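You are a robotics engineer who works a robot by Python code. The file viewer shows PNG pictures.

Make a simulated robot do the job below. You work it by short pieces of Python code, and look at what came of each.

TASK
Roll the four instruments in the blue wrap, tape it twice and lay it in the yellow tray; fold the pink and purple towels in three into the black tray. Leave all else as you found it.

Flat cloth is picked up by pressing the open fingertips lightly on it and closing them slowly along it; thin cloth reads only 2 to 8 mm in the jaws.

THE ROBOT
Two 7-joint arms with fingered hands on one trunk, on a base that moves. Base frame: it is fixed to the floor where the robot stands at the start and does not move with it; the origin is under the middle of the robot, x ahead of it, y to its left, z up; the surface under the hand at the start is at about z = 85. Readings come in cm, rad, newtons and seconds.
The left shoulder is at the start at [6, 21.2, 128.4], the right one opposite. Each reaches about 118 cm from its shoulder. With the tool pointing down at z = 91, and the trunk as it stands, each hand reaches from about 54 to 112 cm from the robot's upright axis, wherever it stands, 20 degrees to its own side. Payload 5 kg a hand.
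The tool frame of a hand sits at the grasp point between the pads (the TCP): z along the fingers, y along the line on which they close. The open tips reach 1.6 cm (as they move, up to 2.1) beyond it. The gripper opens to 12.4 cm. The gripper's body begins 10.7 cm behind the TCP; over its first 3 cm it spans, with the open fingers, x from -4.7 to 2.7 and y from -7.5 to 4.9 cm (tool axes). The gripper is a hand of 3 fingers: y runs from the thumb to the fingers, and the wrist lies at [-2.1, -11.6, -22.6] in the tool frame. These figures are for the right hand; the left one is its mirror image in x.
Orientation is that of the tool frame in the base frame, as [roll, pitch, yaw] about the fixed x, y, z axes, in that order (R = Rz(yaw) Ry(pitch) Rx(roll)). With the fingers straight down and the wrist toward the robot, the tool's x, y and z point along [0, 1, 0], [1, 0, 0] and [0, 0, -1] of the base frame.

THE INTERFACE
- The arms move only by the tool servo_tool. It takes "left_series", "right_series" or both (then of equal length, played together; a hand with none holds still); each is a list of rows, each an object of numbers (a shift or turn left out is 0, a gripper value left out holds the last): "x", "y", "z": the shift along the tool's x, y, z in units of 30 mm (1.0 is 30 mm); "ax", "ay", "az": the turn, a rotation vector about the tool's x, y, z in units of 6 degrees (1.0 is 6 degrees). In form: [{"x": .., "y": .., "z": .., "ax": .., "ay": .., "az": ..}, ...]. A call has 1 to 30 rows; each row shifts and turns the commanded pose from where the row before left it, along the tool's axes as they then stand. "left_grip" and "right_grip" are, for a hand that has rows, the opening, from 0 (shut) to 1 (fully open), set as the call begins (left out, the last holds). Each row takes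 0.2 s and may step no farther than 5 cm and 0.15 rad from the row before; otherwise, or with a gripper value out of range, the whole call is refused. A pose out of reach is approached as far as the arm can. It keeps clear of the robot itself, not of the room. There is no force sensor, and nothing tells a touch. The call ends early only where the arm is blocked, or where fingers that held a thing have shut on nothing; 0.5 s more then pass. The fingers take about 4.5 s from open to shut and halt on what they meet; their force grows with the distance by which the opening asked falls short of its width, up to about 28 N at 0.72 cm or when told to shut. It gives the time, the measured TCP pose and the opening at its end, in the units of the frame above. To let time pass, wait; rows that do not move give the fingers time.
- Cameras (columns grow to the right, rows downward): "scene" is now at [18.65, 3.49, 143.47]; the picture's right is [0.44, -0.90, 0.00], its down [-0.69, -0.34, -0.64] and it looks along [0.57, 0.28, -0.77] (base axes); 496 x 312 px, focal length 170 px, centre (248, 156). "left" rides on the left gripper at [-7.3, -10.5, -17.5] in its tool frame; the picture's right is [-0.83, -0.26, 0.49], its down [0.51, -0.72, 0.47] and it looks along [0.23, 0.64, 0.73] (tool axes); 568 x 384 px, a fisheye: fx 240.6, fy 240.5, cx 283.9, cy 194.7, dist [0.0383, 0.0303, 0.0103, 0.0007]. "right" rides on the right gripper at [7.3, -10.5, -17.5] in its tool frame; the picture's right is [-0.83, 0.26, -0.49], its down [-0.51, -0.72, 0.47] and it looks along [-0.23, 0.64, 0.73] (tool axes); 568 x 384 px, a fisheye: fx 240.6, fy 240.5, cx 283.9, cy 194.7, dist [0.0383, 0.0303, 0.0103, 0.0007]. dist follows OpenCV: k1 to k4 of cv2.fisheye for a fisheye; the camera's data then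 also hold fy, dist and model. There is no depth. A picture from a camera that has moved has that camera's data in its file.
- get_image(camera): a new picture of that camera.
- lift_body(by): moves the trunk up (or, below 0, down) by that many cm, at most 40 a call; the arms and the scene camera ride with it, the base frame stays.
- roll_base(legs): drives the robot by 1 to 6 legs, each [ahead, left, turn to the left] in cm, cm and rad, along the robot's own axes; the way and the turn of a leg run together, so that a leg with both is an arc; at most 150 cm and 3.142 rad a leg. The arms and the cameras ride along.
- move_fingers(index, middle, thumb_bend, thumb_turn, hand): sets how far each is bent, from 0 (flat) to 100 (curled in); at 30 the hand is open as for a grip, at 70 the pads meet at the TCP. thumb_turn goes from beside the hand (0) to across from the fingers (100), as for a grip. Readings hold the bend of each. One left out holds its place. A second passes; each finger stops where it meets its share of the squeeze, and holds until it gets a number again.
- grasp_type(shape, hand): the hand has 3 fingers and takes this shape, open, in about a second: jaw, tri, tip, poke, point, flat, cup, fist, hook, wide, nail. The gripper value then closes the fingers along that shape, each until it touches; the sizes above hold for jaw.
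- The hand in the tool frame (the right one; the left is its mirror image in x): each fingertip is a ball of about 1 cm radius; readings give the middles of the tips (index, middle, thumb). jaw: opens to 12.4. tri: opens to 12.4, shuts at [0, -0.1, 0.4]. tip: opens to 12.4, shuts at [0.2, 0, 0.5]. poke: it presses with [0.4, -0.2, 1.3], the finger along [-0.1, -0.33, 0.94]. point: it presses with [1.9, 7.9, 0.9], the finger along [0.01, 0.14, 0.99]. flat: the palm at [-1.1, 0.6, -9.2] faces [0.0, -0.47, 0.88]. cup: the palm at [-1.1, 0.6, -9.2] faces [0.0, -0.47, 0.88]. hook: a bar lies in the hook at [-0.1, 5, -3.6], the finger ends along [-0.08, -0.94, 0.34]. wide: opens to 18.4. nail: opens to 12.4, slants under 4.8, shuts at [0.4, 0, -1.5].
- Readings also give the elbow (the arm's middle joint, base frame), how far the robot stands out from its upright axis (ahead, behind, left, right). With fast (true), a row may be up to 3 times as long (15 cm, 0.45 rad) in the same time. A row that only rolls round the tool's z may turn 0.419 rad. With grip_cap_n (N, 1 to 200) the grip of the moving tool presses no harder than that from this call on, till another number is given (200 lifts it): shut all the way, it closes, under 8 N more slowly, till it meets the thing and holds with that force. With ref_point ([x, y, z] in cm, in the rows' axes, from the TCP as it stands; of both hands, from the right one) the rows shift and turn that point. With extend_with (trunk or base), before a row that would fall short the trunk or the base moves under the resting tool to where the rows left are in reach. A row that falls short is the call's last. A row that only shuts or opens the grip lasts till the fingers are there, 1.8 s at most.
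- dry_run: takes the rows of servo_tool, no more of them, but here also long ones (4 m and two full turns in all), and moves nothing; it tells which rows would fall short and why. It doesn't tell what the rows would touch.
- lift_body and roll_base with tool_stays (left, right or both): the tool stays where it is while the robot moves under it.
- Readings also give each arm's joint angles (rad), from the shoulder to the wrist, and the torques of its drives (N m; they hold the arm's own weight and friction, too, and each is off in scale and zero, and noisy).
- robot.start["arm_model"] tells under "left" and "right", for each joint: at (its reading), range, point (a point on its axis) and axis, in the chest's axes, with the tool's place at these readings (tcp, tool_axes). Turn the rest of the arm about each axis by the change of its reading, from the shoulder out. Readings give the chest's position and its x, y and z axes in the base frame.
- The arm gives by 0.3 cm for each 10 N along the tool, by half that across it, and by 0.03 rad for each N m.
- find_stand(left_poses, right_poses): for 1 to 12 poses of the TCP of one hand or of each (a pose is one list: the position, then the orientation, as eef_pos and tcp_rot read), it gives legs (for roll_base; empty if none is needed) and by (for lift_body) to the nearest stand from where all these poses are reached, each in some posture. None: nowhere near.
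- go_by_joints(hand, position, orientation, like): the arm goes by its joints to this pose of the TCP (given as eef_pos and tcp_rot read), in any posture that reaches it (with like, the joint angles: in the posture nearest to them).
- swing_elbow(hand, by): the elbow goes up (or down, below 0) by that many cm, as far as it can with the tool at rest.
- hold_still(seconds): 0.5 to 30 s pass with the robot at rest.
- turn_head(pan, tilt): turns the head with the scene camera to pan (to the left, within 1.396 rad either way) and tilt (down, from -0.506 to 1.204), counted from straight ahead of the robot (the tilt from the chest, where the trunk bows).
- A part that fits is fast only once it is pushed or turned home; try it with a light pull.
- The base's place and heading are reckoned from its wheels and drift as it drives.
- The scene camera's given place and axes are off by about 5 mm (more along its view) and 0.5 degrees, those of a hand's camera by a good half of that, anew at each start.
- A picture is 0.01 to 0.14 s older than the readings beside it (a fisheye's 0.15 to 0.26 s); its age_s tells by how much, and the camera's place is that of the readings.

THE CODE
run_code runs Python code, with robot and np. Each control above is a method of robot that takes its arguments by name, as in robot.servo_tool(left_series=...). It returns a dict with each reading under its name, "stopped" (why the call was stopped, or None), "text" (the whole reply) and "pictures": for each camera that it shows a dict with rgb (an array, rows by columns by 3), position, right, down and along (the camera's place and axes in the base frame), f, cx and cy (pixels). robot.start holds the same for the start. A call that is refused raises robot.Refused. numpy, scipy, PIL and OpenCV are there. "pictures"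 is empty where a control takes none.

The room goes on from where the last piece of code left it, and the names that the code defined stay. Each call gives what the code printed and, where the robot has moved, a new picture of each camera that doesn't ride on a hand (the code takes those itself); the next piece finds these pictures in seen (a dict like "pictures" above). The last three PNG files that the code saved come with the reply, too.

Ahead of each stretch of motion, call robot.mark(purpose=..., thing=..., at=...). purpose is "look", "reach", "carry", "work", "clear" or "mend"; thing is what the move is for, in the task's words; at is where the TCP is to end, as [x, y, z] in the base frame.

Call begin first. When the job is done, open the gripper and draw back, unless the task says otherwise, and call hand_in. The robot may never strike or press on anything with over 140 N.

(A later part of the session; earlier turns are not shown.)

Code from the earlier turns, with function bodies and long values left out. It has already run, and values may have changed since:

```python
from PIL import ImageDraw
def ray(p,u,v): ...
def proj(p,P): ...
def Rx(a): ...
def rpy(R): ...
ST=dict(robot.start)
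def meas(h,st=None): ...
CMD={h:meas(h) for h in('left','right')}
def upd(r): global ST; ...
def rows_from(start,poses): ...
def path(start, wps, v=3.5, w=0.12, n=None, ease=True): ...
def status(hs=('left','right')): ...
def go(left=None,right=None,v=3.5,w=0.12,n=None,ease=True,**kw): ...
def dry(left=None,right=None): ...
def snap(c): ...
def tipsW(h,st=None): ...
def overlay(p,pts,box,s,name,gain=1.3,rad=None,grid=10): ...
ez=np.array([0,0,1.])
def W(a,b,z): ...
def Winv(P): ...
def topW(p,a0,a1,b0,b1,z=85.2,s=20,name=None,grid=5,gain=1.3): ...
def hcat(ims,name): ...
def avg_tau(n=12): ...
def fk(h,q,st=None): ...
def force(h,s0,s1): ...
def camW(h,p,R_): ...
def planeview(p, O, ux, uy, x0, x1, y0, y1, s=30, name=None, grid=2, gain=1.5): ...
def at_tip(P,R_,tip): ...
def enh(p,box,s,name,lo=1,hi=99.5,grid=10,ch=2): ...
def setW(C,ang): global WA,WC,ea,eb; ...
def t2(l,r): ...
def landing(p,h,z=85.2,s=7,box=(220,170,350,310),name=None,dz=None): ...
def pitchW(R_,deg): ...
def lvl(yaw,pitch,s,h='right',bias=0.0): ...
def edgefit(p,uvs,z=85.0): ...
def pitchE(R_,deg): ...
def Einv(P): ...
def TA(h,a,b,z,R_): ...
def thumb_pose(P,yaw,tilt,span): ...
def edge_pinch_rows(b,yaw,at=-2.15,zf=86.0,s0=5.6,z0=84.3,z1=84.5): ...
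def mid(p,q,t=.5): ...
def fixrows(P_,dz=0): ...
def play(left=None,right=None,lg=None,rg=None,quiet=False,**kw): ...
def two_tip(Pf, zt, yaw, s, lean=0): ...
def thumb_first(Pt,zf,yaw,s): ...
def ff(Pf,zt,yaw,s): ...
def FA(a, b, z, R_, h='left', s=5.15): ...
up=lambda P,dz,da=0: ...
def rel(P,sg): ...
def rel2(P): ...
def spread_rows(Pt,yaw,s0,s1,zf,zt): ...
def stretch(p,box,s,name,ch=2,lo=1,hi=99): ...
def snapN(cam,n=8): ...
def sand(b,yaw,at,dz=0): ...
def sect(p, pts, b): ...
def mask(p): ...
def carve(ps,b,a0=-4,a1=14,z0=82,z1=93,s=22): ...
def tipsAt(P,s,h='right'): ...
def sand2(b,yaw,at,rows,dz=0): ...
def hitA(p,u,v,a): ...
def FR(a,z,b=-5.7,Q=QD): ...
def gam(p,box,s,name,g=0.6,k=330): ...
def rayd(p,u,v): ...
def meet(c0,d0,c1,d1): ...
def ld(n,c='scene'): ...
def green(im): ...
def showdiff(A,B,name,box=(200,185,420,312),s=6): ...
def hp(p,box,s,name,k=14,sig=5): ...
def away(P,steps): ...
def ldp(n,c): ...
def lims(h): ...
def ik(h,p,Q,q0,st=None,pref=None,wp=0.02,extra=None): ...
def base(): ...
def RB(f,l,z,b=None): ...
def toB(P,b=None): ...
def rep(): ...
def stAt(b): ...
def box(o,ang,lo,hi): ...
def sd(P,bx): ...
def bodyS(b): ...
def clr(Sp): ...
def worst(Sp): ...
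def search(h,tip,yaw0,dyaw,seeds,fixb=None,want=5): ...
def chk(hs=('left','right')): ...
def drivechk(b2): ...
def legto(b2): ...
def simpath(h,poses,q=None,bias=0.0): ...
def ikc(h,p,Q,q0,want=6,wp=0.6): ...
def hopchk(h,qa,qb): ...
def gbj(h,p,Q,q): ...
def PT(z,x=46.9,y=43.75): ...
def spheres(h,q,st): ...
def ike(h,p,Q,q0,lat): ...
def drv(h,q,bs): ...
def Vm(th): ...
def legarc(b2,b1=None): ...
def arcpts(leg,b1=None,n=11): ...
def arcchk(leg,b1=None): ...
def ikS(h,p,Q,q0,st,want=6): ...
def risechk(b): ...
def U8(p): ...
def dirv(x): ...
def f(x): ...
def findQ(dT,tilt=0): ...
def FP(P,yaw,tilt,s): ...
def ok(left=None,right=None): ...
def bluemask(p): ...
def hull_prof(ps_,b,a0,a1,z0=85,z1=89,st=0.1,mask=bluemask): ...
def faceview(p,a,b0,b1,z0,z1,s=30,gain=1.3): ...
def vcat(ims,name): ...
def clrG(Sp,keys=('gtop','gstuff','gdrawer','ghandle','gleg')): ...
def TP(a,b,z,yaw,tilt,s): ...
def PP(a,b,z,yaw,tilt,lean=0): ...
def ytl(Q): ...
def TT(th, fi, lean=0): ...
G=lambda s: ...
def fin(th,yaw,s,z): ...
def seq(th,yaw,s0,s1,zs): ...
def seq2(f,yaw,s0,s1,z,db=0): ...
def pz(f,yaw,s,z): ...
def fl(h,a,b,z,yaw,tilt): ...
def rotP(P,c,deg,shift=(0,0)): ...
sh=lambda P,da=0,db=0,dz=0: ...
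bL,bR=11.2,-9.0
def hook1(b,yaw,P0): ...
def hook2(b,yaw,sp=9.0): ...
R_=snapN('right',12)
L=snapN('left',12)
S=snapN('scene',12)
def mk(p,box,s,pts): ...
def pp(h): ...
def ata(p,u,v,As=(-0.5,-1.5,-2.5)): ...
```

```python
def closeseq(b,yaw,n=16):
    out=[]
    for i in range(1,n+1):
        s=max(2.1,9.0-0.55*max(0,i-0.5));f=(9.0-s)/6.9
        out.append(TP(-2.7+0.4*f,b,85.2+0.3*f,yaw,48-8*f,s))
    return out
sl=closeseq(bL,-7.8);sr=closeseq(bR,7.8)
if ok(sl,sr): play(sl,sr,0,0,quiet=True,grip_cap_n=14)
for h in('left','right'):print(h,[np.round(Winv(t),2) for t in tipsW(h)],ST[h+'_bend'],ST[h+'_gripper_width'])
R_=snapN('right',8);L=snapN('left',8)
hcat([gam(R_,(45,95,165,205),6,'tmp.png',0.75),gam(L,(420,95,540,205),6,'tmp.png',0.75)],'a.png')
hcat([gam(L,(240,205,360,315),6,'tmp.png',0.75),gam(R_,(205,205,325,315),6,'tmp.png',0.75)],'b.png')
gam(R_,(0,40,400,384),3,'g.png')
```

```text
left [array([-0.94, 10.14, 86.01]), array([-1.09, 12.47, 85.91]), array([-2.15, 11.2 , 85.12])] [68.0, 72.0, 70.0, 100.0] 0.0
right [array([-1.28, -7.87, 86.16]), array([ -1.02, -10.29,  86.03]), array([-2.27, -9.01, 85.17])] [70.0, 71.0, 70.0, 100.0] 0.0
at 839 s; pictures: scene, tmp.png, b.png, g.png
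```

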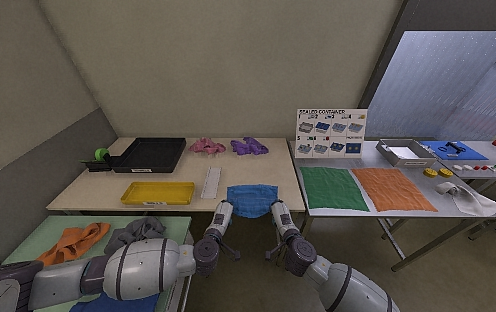

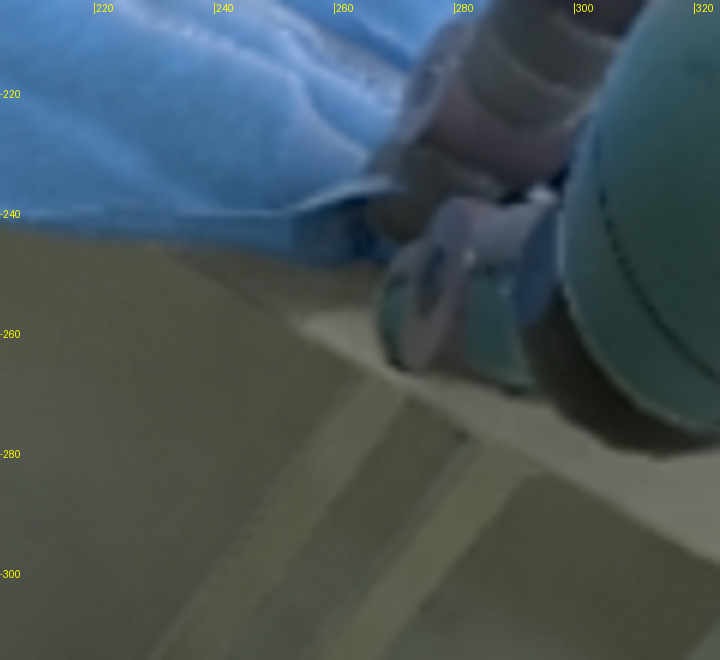

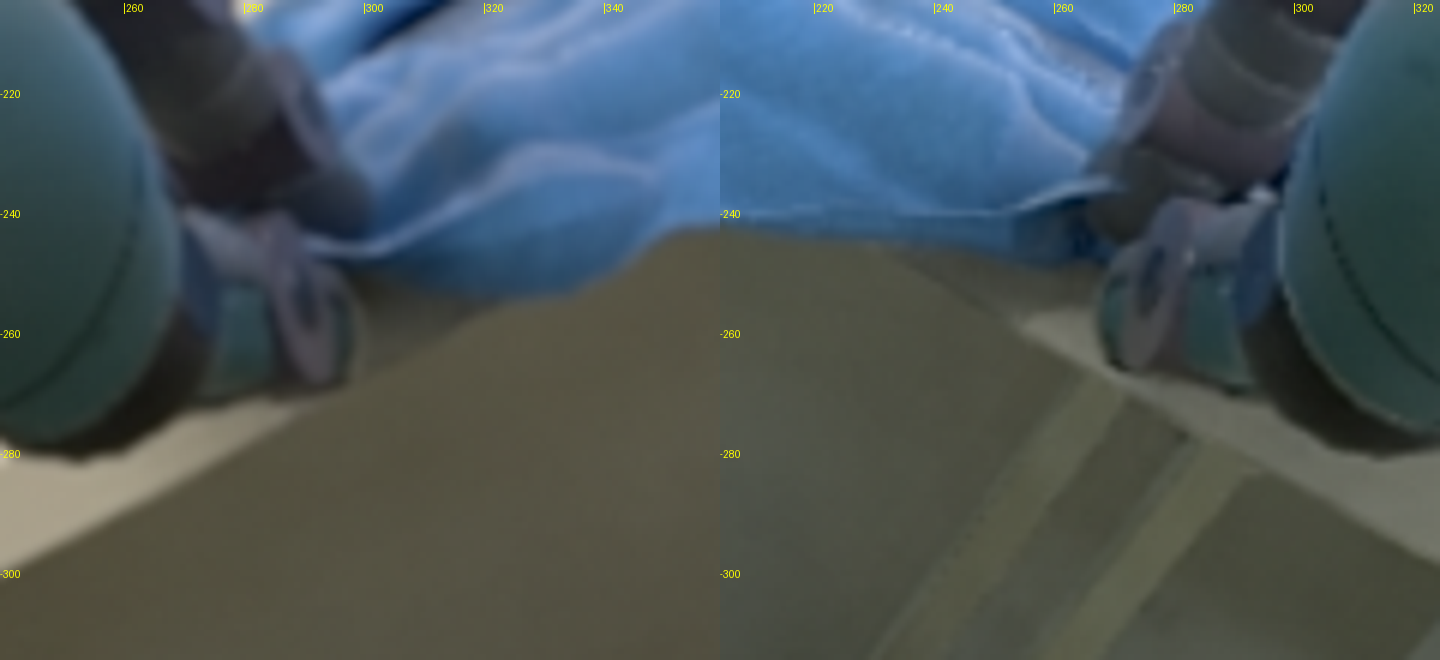

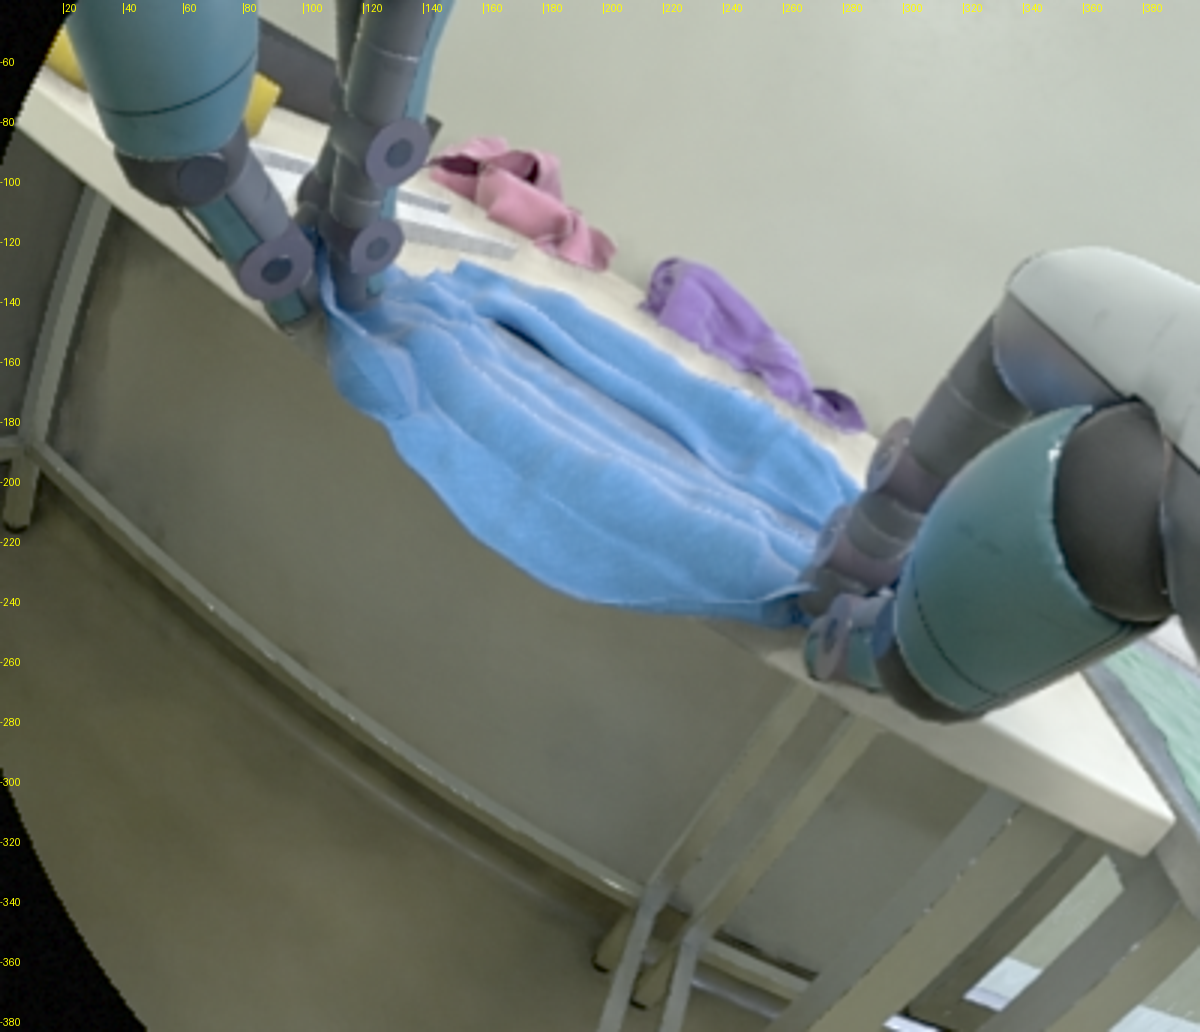

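```python
hcat([gam(R_,(75,95,155,175),9,'tmp.png',0.75),gam(L,(425,95,505,175),9,'tmp.png',0.75)],'a.png')
gam(L,(168,40,568,384),3,'b.png')
S=snapN('scene',12);gam(S,(205,175,295,230),12,'g.png')
```

```text
at 839 s; pictures: a.png, b.png, g.png
```

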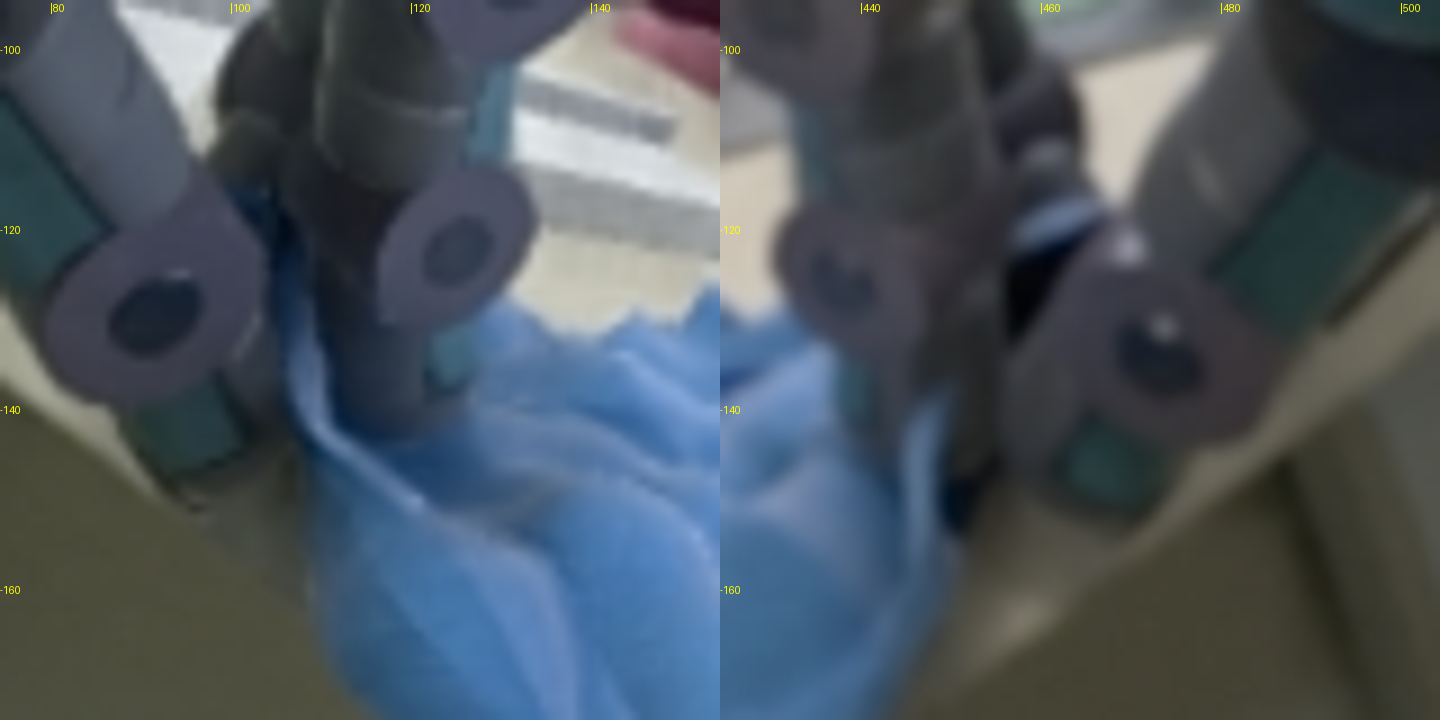

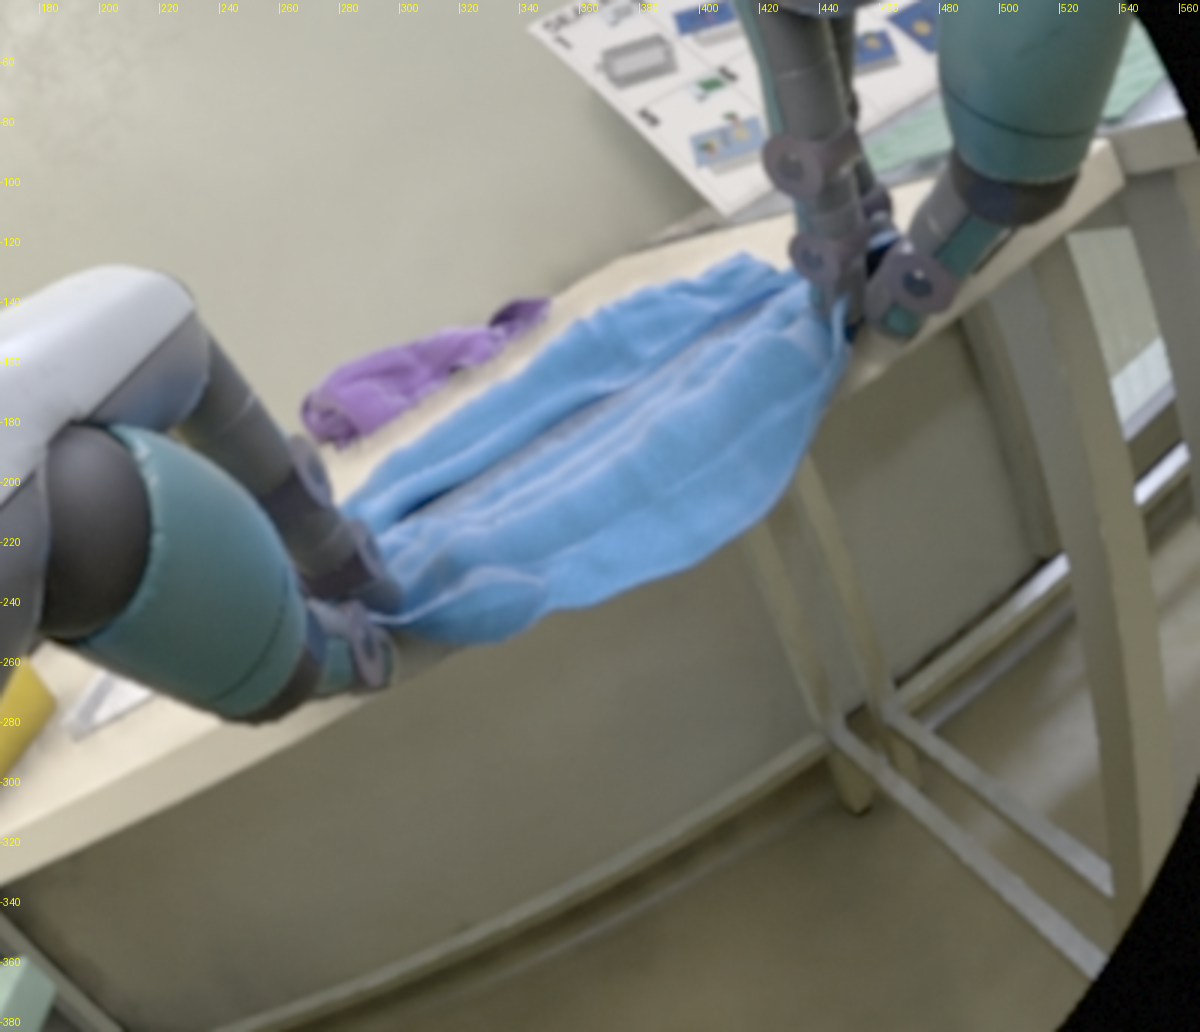

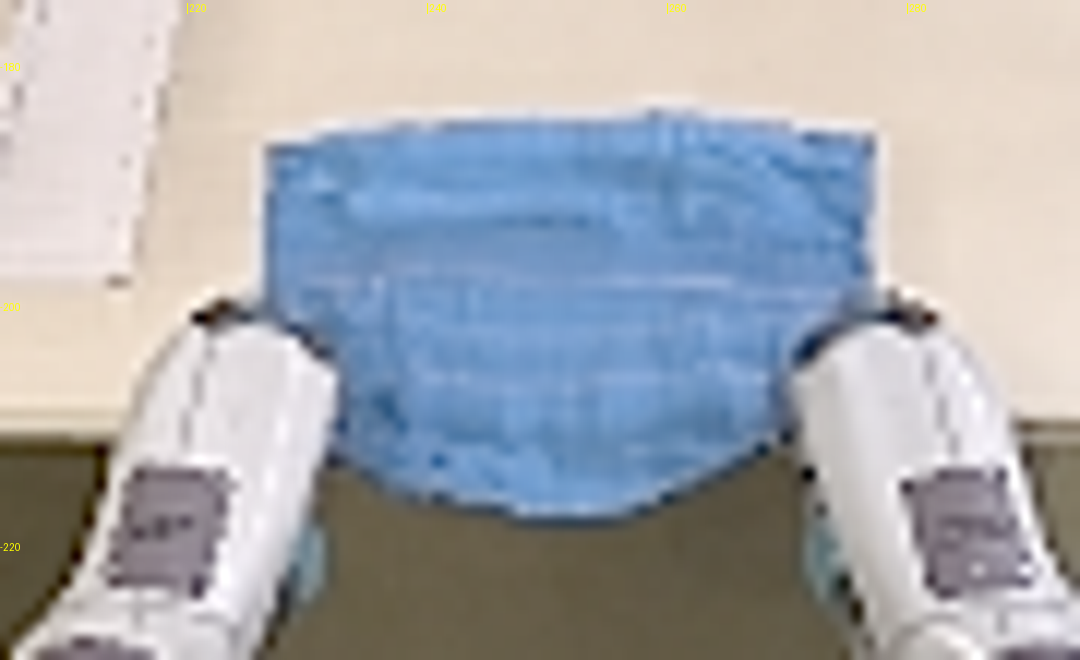

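```python
topW(U8(S),-8,20,-16,18,85.6,26,'a.png',2,1.6)
for h in('left','right'):print(np.round(Winv(CMD[h][0]+CMD[h][1][:,2]*0.4),2),ytl(CMD[h][1]))
sl=path(CMD['left'],[PP(-1.7,bL,87.3,-7.8,38),PP(-0.8,bL+0.2,90.0,-7.8,30)],n=7);sr=path(CMD['right'],[PP(-1.7,bR,87.3,7.8,38),PP(-0.8,bR-0.2,90.0,7.8,30)],n=7)
if ok(sl,sr):
    robot.mark(purpose='work',thing='blue wrap',at=[float(x) for x in W(19,bR,87)])
    play(sl,sr,quiet=True)
for h in('left','right'):print(h,[np.round(Winv(t),2) for t in tipsW(h)],ST[h+'_bend'],ST[h+'_gripper_width'])
R_=snapN('right',8);L=snapN('left',8)
gam(R_,(0,40,400,384),3,'g.png');gam(L,(168,40,568,384),3,'b.png')
```

```text
[-1.43 11.08 86.17] (np.float64(-7.8), np.float64(40.0), np.float64(0.0))
[-1.43 -8.88 86.17] (np.float64(7.8), np.float64(40.0), np.float64(0.0))
left [array([-0.33, 10.5 , 89.71]), array([-0.47, 12.73, 89.72]), array([-1.57, 11.53, 89.1 ])] [68.0, 72.0, 70.0, 100.0] 0.0
right [array([-0.67, -8.16, 89.88]), array([ -0.39, -10.67,  89.79]), array([-1.8 , -9.31, 89.21])] [70.0, 71.0, 70.0, 100.0] 0.0
at 840 s; pictures: scene, a.png, g.png, b.png
```

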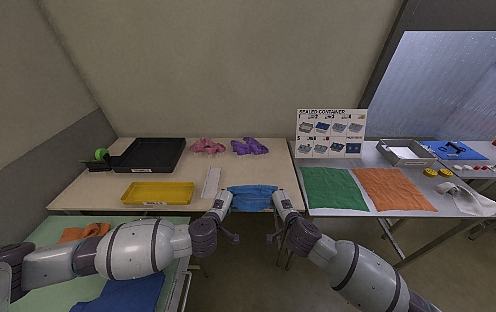

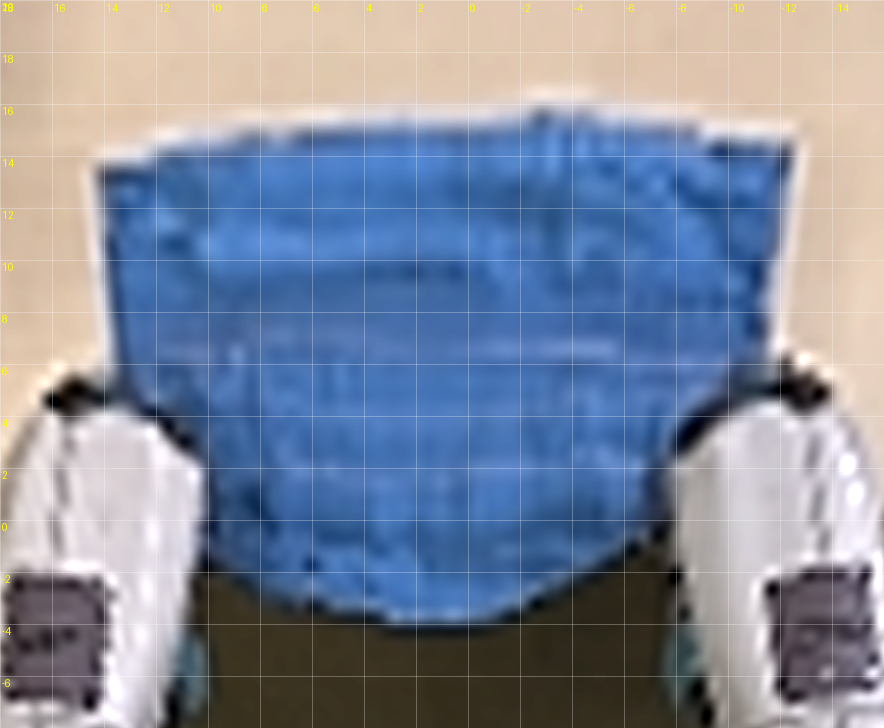

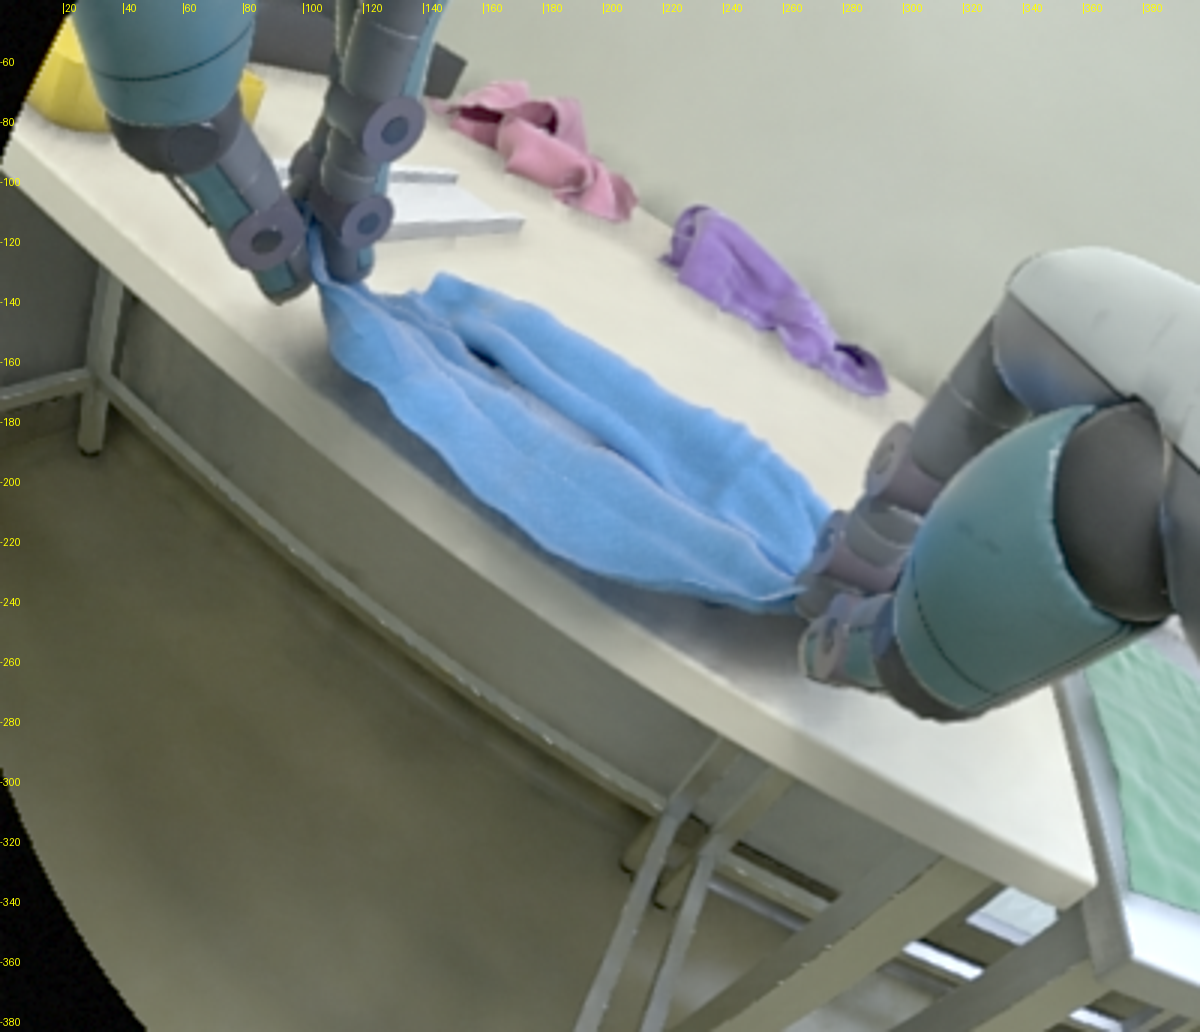

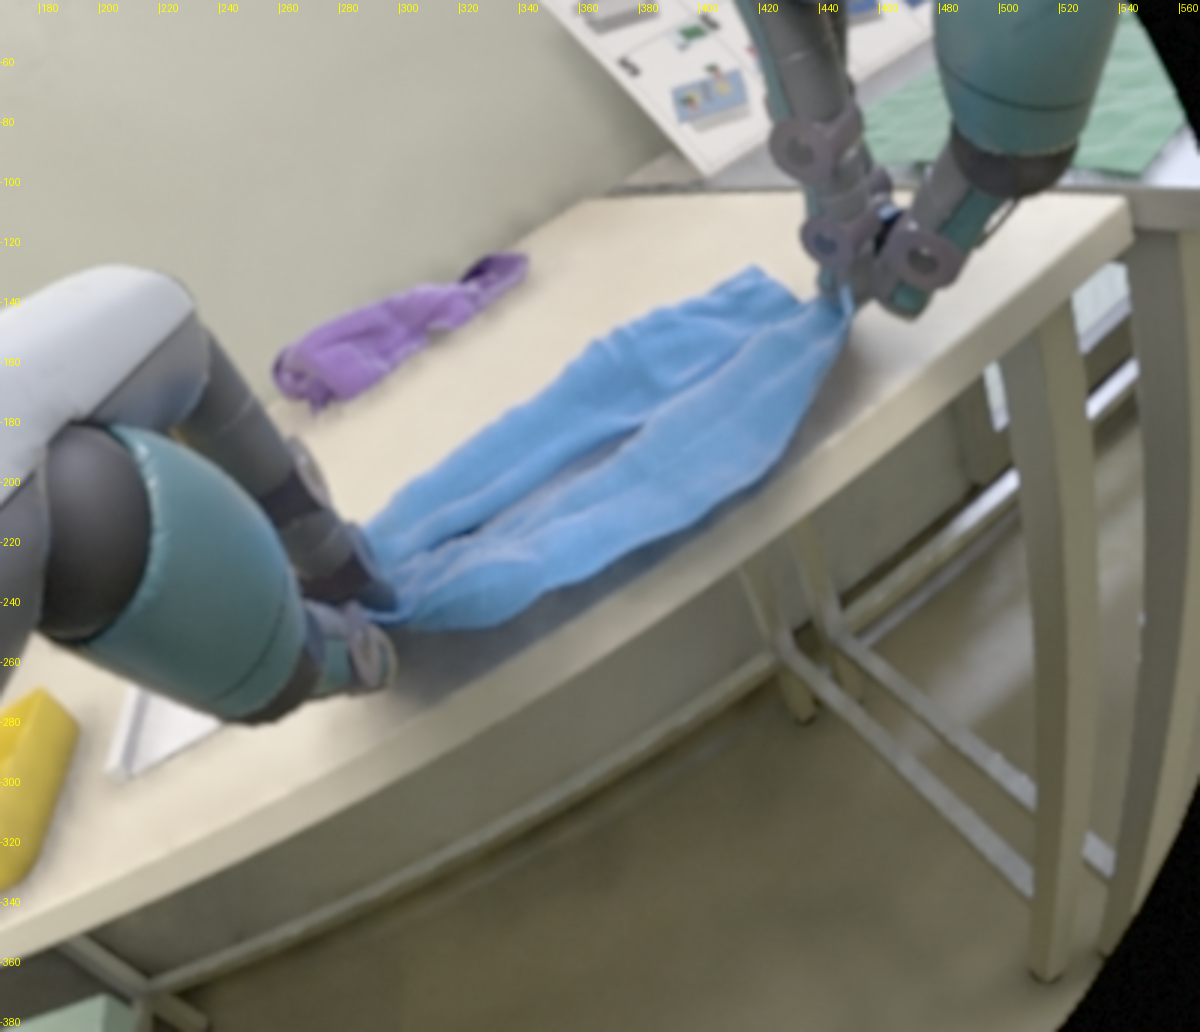

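```python
bL2,bR2=bL+0.7,bR-0.7
sl=path(CMD['left'],[PP(1.5,bL2,92.5,-7.8,18),PP(6,bL2,95.0,-7.8,4)],n=9);sr=path(CMD['right'],[PP(1.5,bR2,92.5,7.8,18),PP(6,bR2,95.0,7.8,4)],n=9)
if ok(sl,sr): play(sl,sr,quiet=True)
for h in('left','right'):print(h,[np.round(Winv(t),2) for t in tipsW(h)],ST[h+'_bend'],ST[h+'_gripper_width'])
R_=snapN('right',8);L=snapN('left',8);S=snapN('scene',8)
gam(R_,(0,40,400,384),3,'g.png');gam(L,(168,40,568,384),3,'b.png');gam(S,(205,160,295,225),12,'a.png')
```

```text
left [array([ 6.44, 11.02, 94.5 ]), array([ 6.35, 13.25, 94.71]), array([ 5.07, 12.07, 94.55])] [68.0, 71.0, 70.0, 100.0] 0.0
right [array([ 6.12, -8.57, 94.71]), array([  6.37, -11.11,  94.69]), array([ 4.91, -9.85, 94.7 ])] [69.0, 71.0, 70.0, 100.0] 0.0
at 843 s; pictures: scene, g.png, b.png, a.png
```

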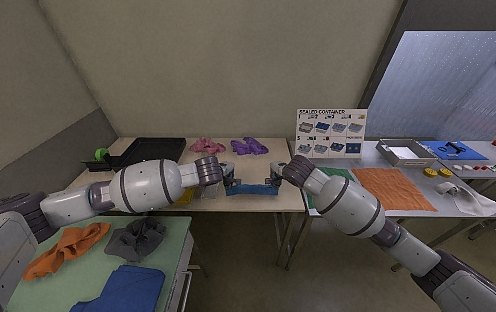

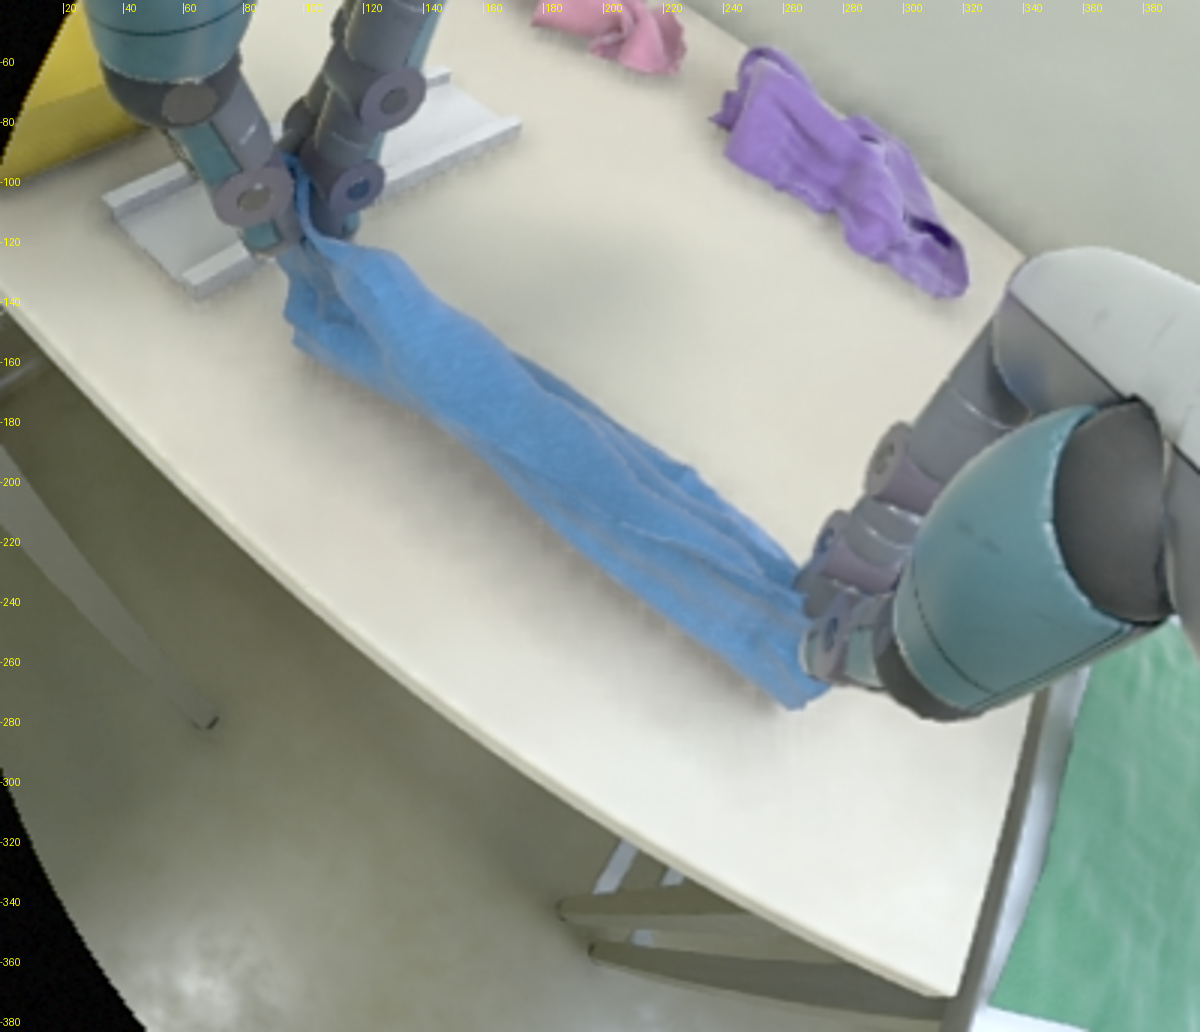

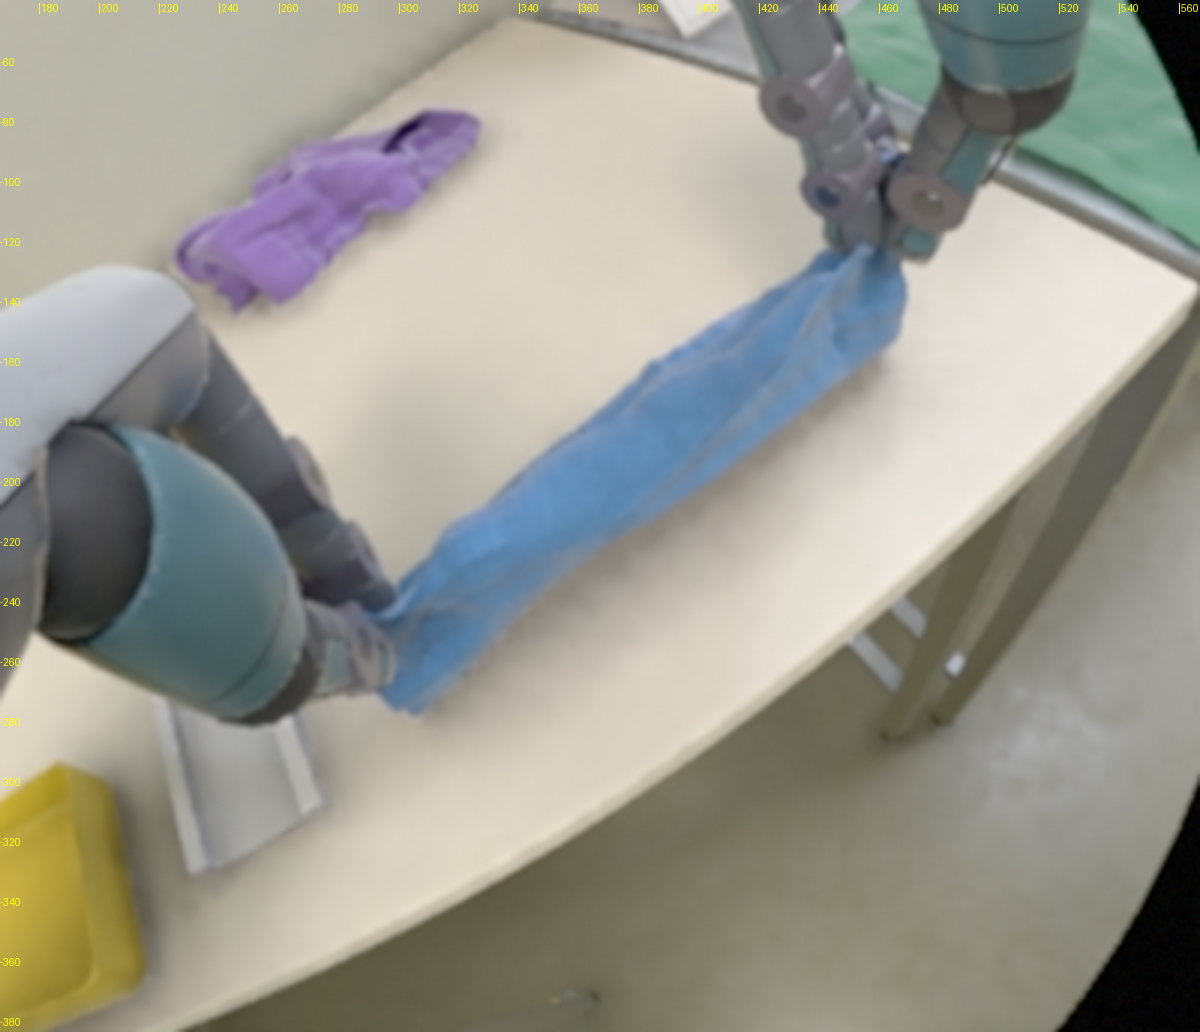

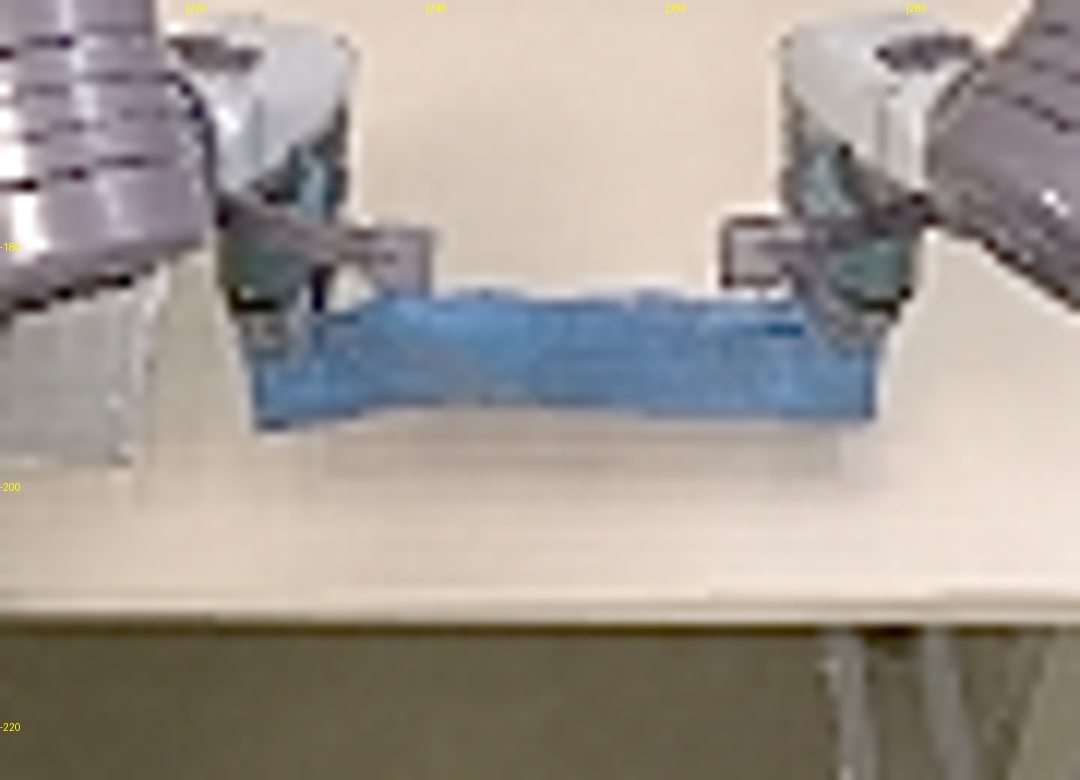

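```python
wp=lambda b,y:[PP(11,b,94.0,y,-10),PP(15,b,91.0,y,-22),PP(17.2,b,87.6,y,-28)]
sl=path(CMD['left'],wp(bL2,-7.8),n=13);sr=path(CMD['right'],wp(bR2,7.8),n=13)
if ok(sl,sr): play(sl,sr,quiet=True)
for h in('left','right'):print(h,[np.round(Winv(t),2) for t in tipsW(h)],ST[h+'_bend'],ST[h+'_gripper_width'])
R_=snapN('right',8);L=snapN('left',8);S=snapN('scene',8)
gam(R_,(0,40,400,384),3,'g.png');B=topW(U8(R_),2,26,-16,18,85.6,26,'b.png',2,1.6);A=topW(U8(L),2,26,-16,18,85.6,26,'a.png',2,1.6)
```

```text
left [array([17.5 , 11.07, 86.88]), array([17.57, 13.27, 87.27]), array([16.38, 12.08, 87.72])] [68.0, 71.0, 70.0, 100.0] 0.0
right [array([17.19, -8.62, 87.17]), array([ 17.45, -11.16,  87.2 ]), array([16.19, -9.87, 87.89])] [69.0, 71.0, 70.0, 100.0] 0.0
at 846 s; pictures: scene, g.png, b.png, a.png
```

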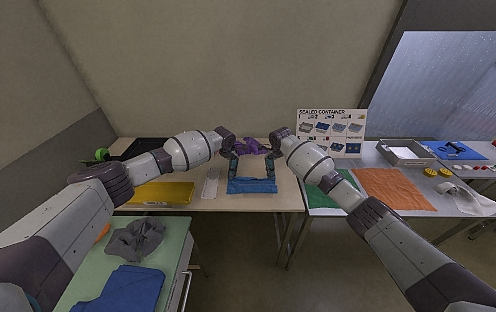

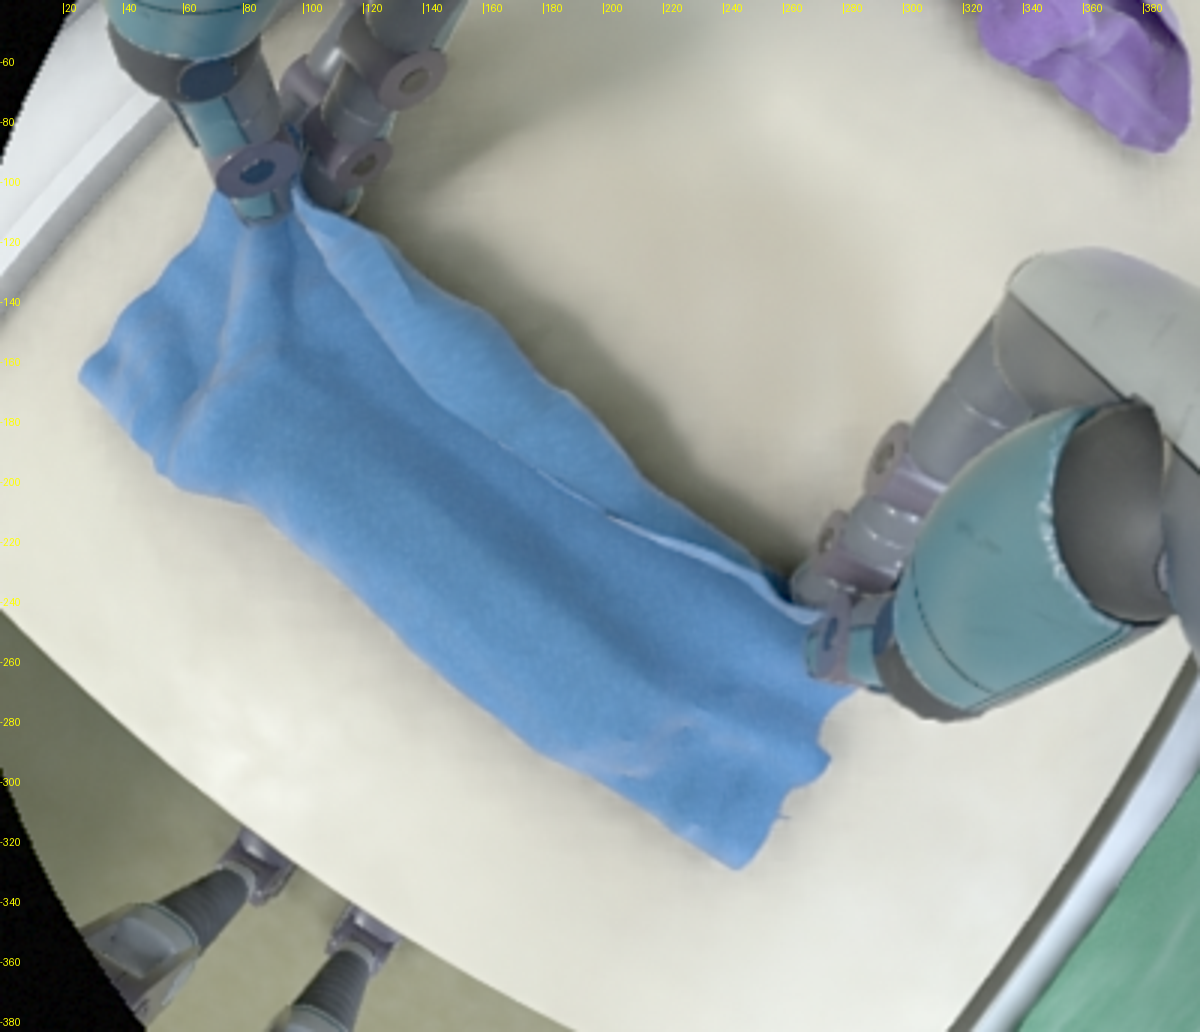

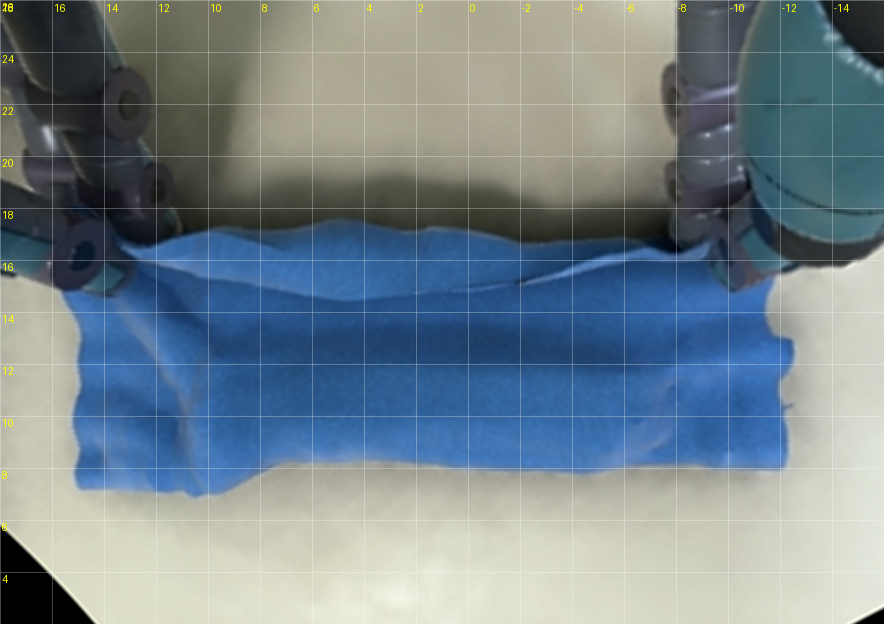

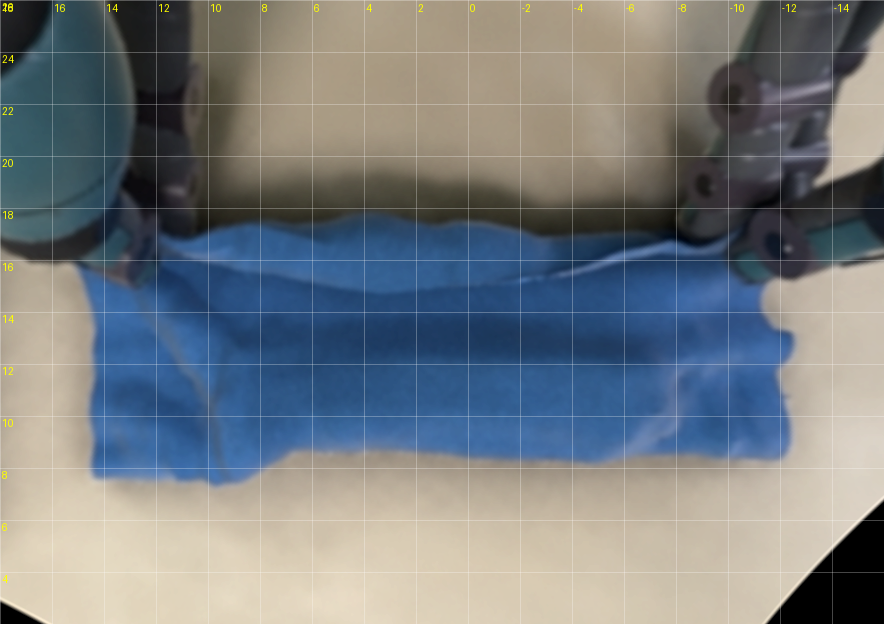

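```python
bL3,bR3=bL2+0.3,bR2-0.3
wp=lambda b,y:[PP(18.6,b,88.2,y,-30),PP(20.2,b,87.8,y,-33)]
sl=path(CMD['left'],wp(bL3,-7.8),n=6);sr=path(CMD['right'],wp(bR3,7.8),n=6)
if ok(sl,sr): play(sl,sr,quiet=True)
for h in('left','right'):print(h,[np.round(Winv(t),2) for t in tipsW(h)],ST[h+'_bend'],ST[h+'_gripper_width'])
R_=snapN('right',8);L=snapN('left',8);S=snapN('scene',8)
gam(R_,(0,40,400,384),3,'g.png');B=topW(U8(R_),2,26,-16,18,85.6,26,'b.png',2,1.6);gam(L,(168,40,568,384),3,'a.png')
```

```text
left [array([20.46, 11.25, 87.12]), array([20.57, 13.45, 87.53]), array([19.42, 12.25, 88.06])] [68.0, 71.0, 70.0, 100.0] 0.0
right [array([20.18, -8.86, 87.37]), array([ 20.44, -11.4 ,  87.41]), array([ 19.24, -10.1 ,  88.19])] [69.0, 71.0, 70.0, 100.0] 0.0
at 848 s; pictures: scene, g.png, b.png, a.png
```

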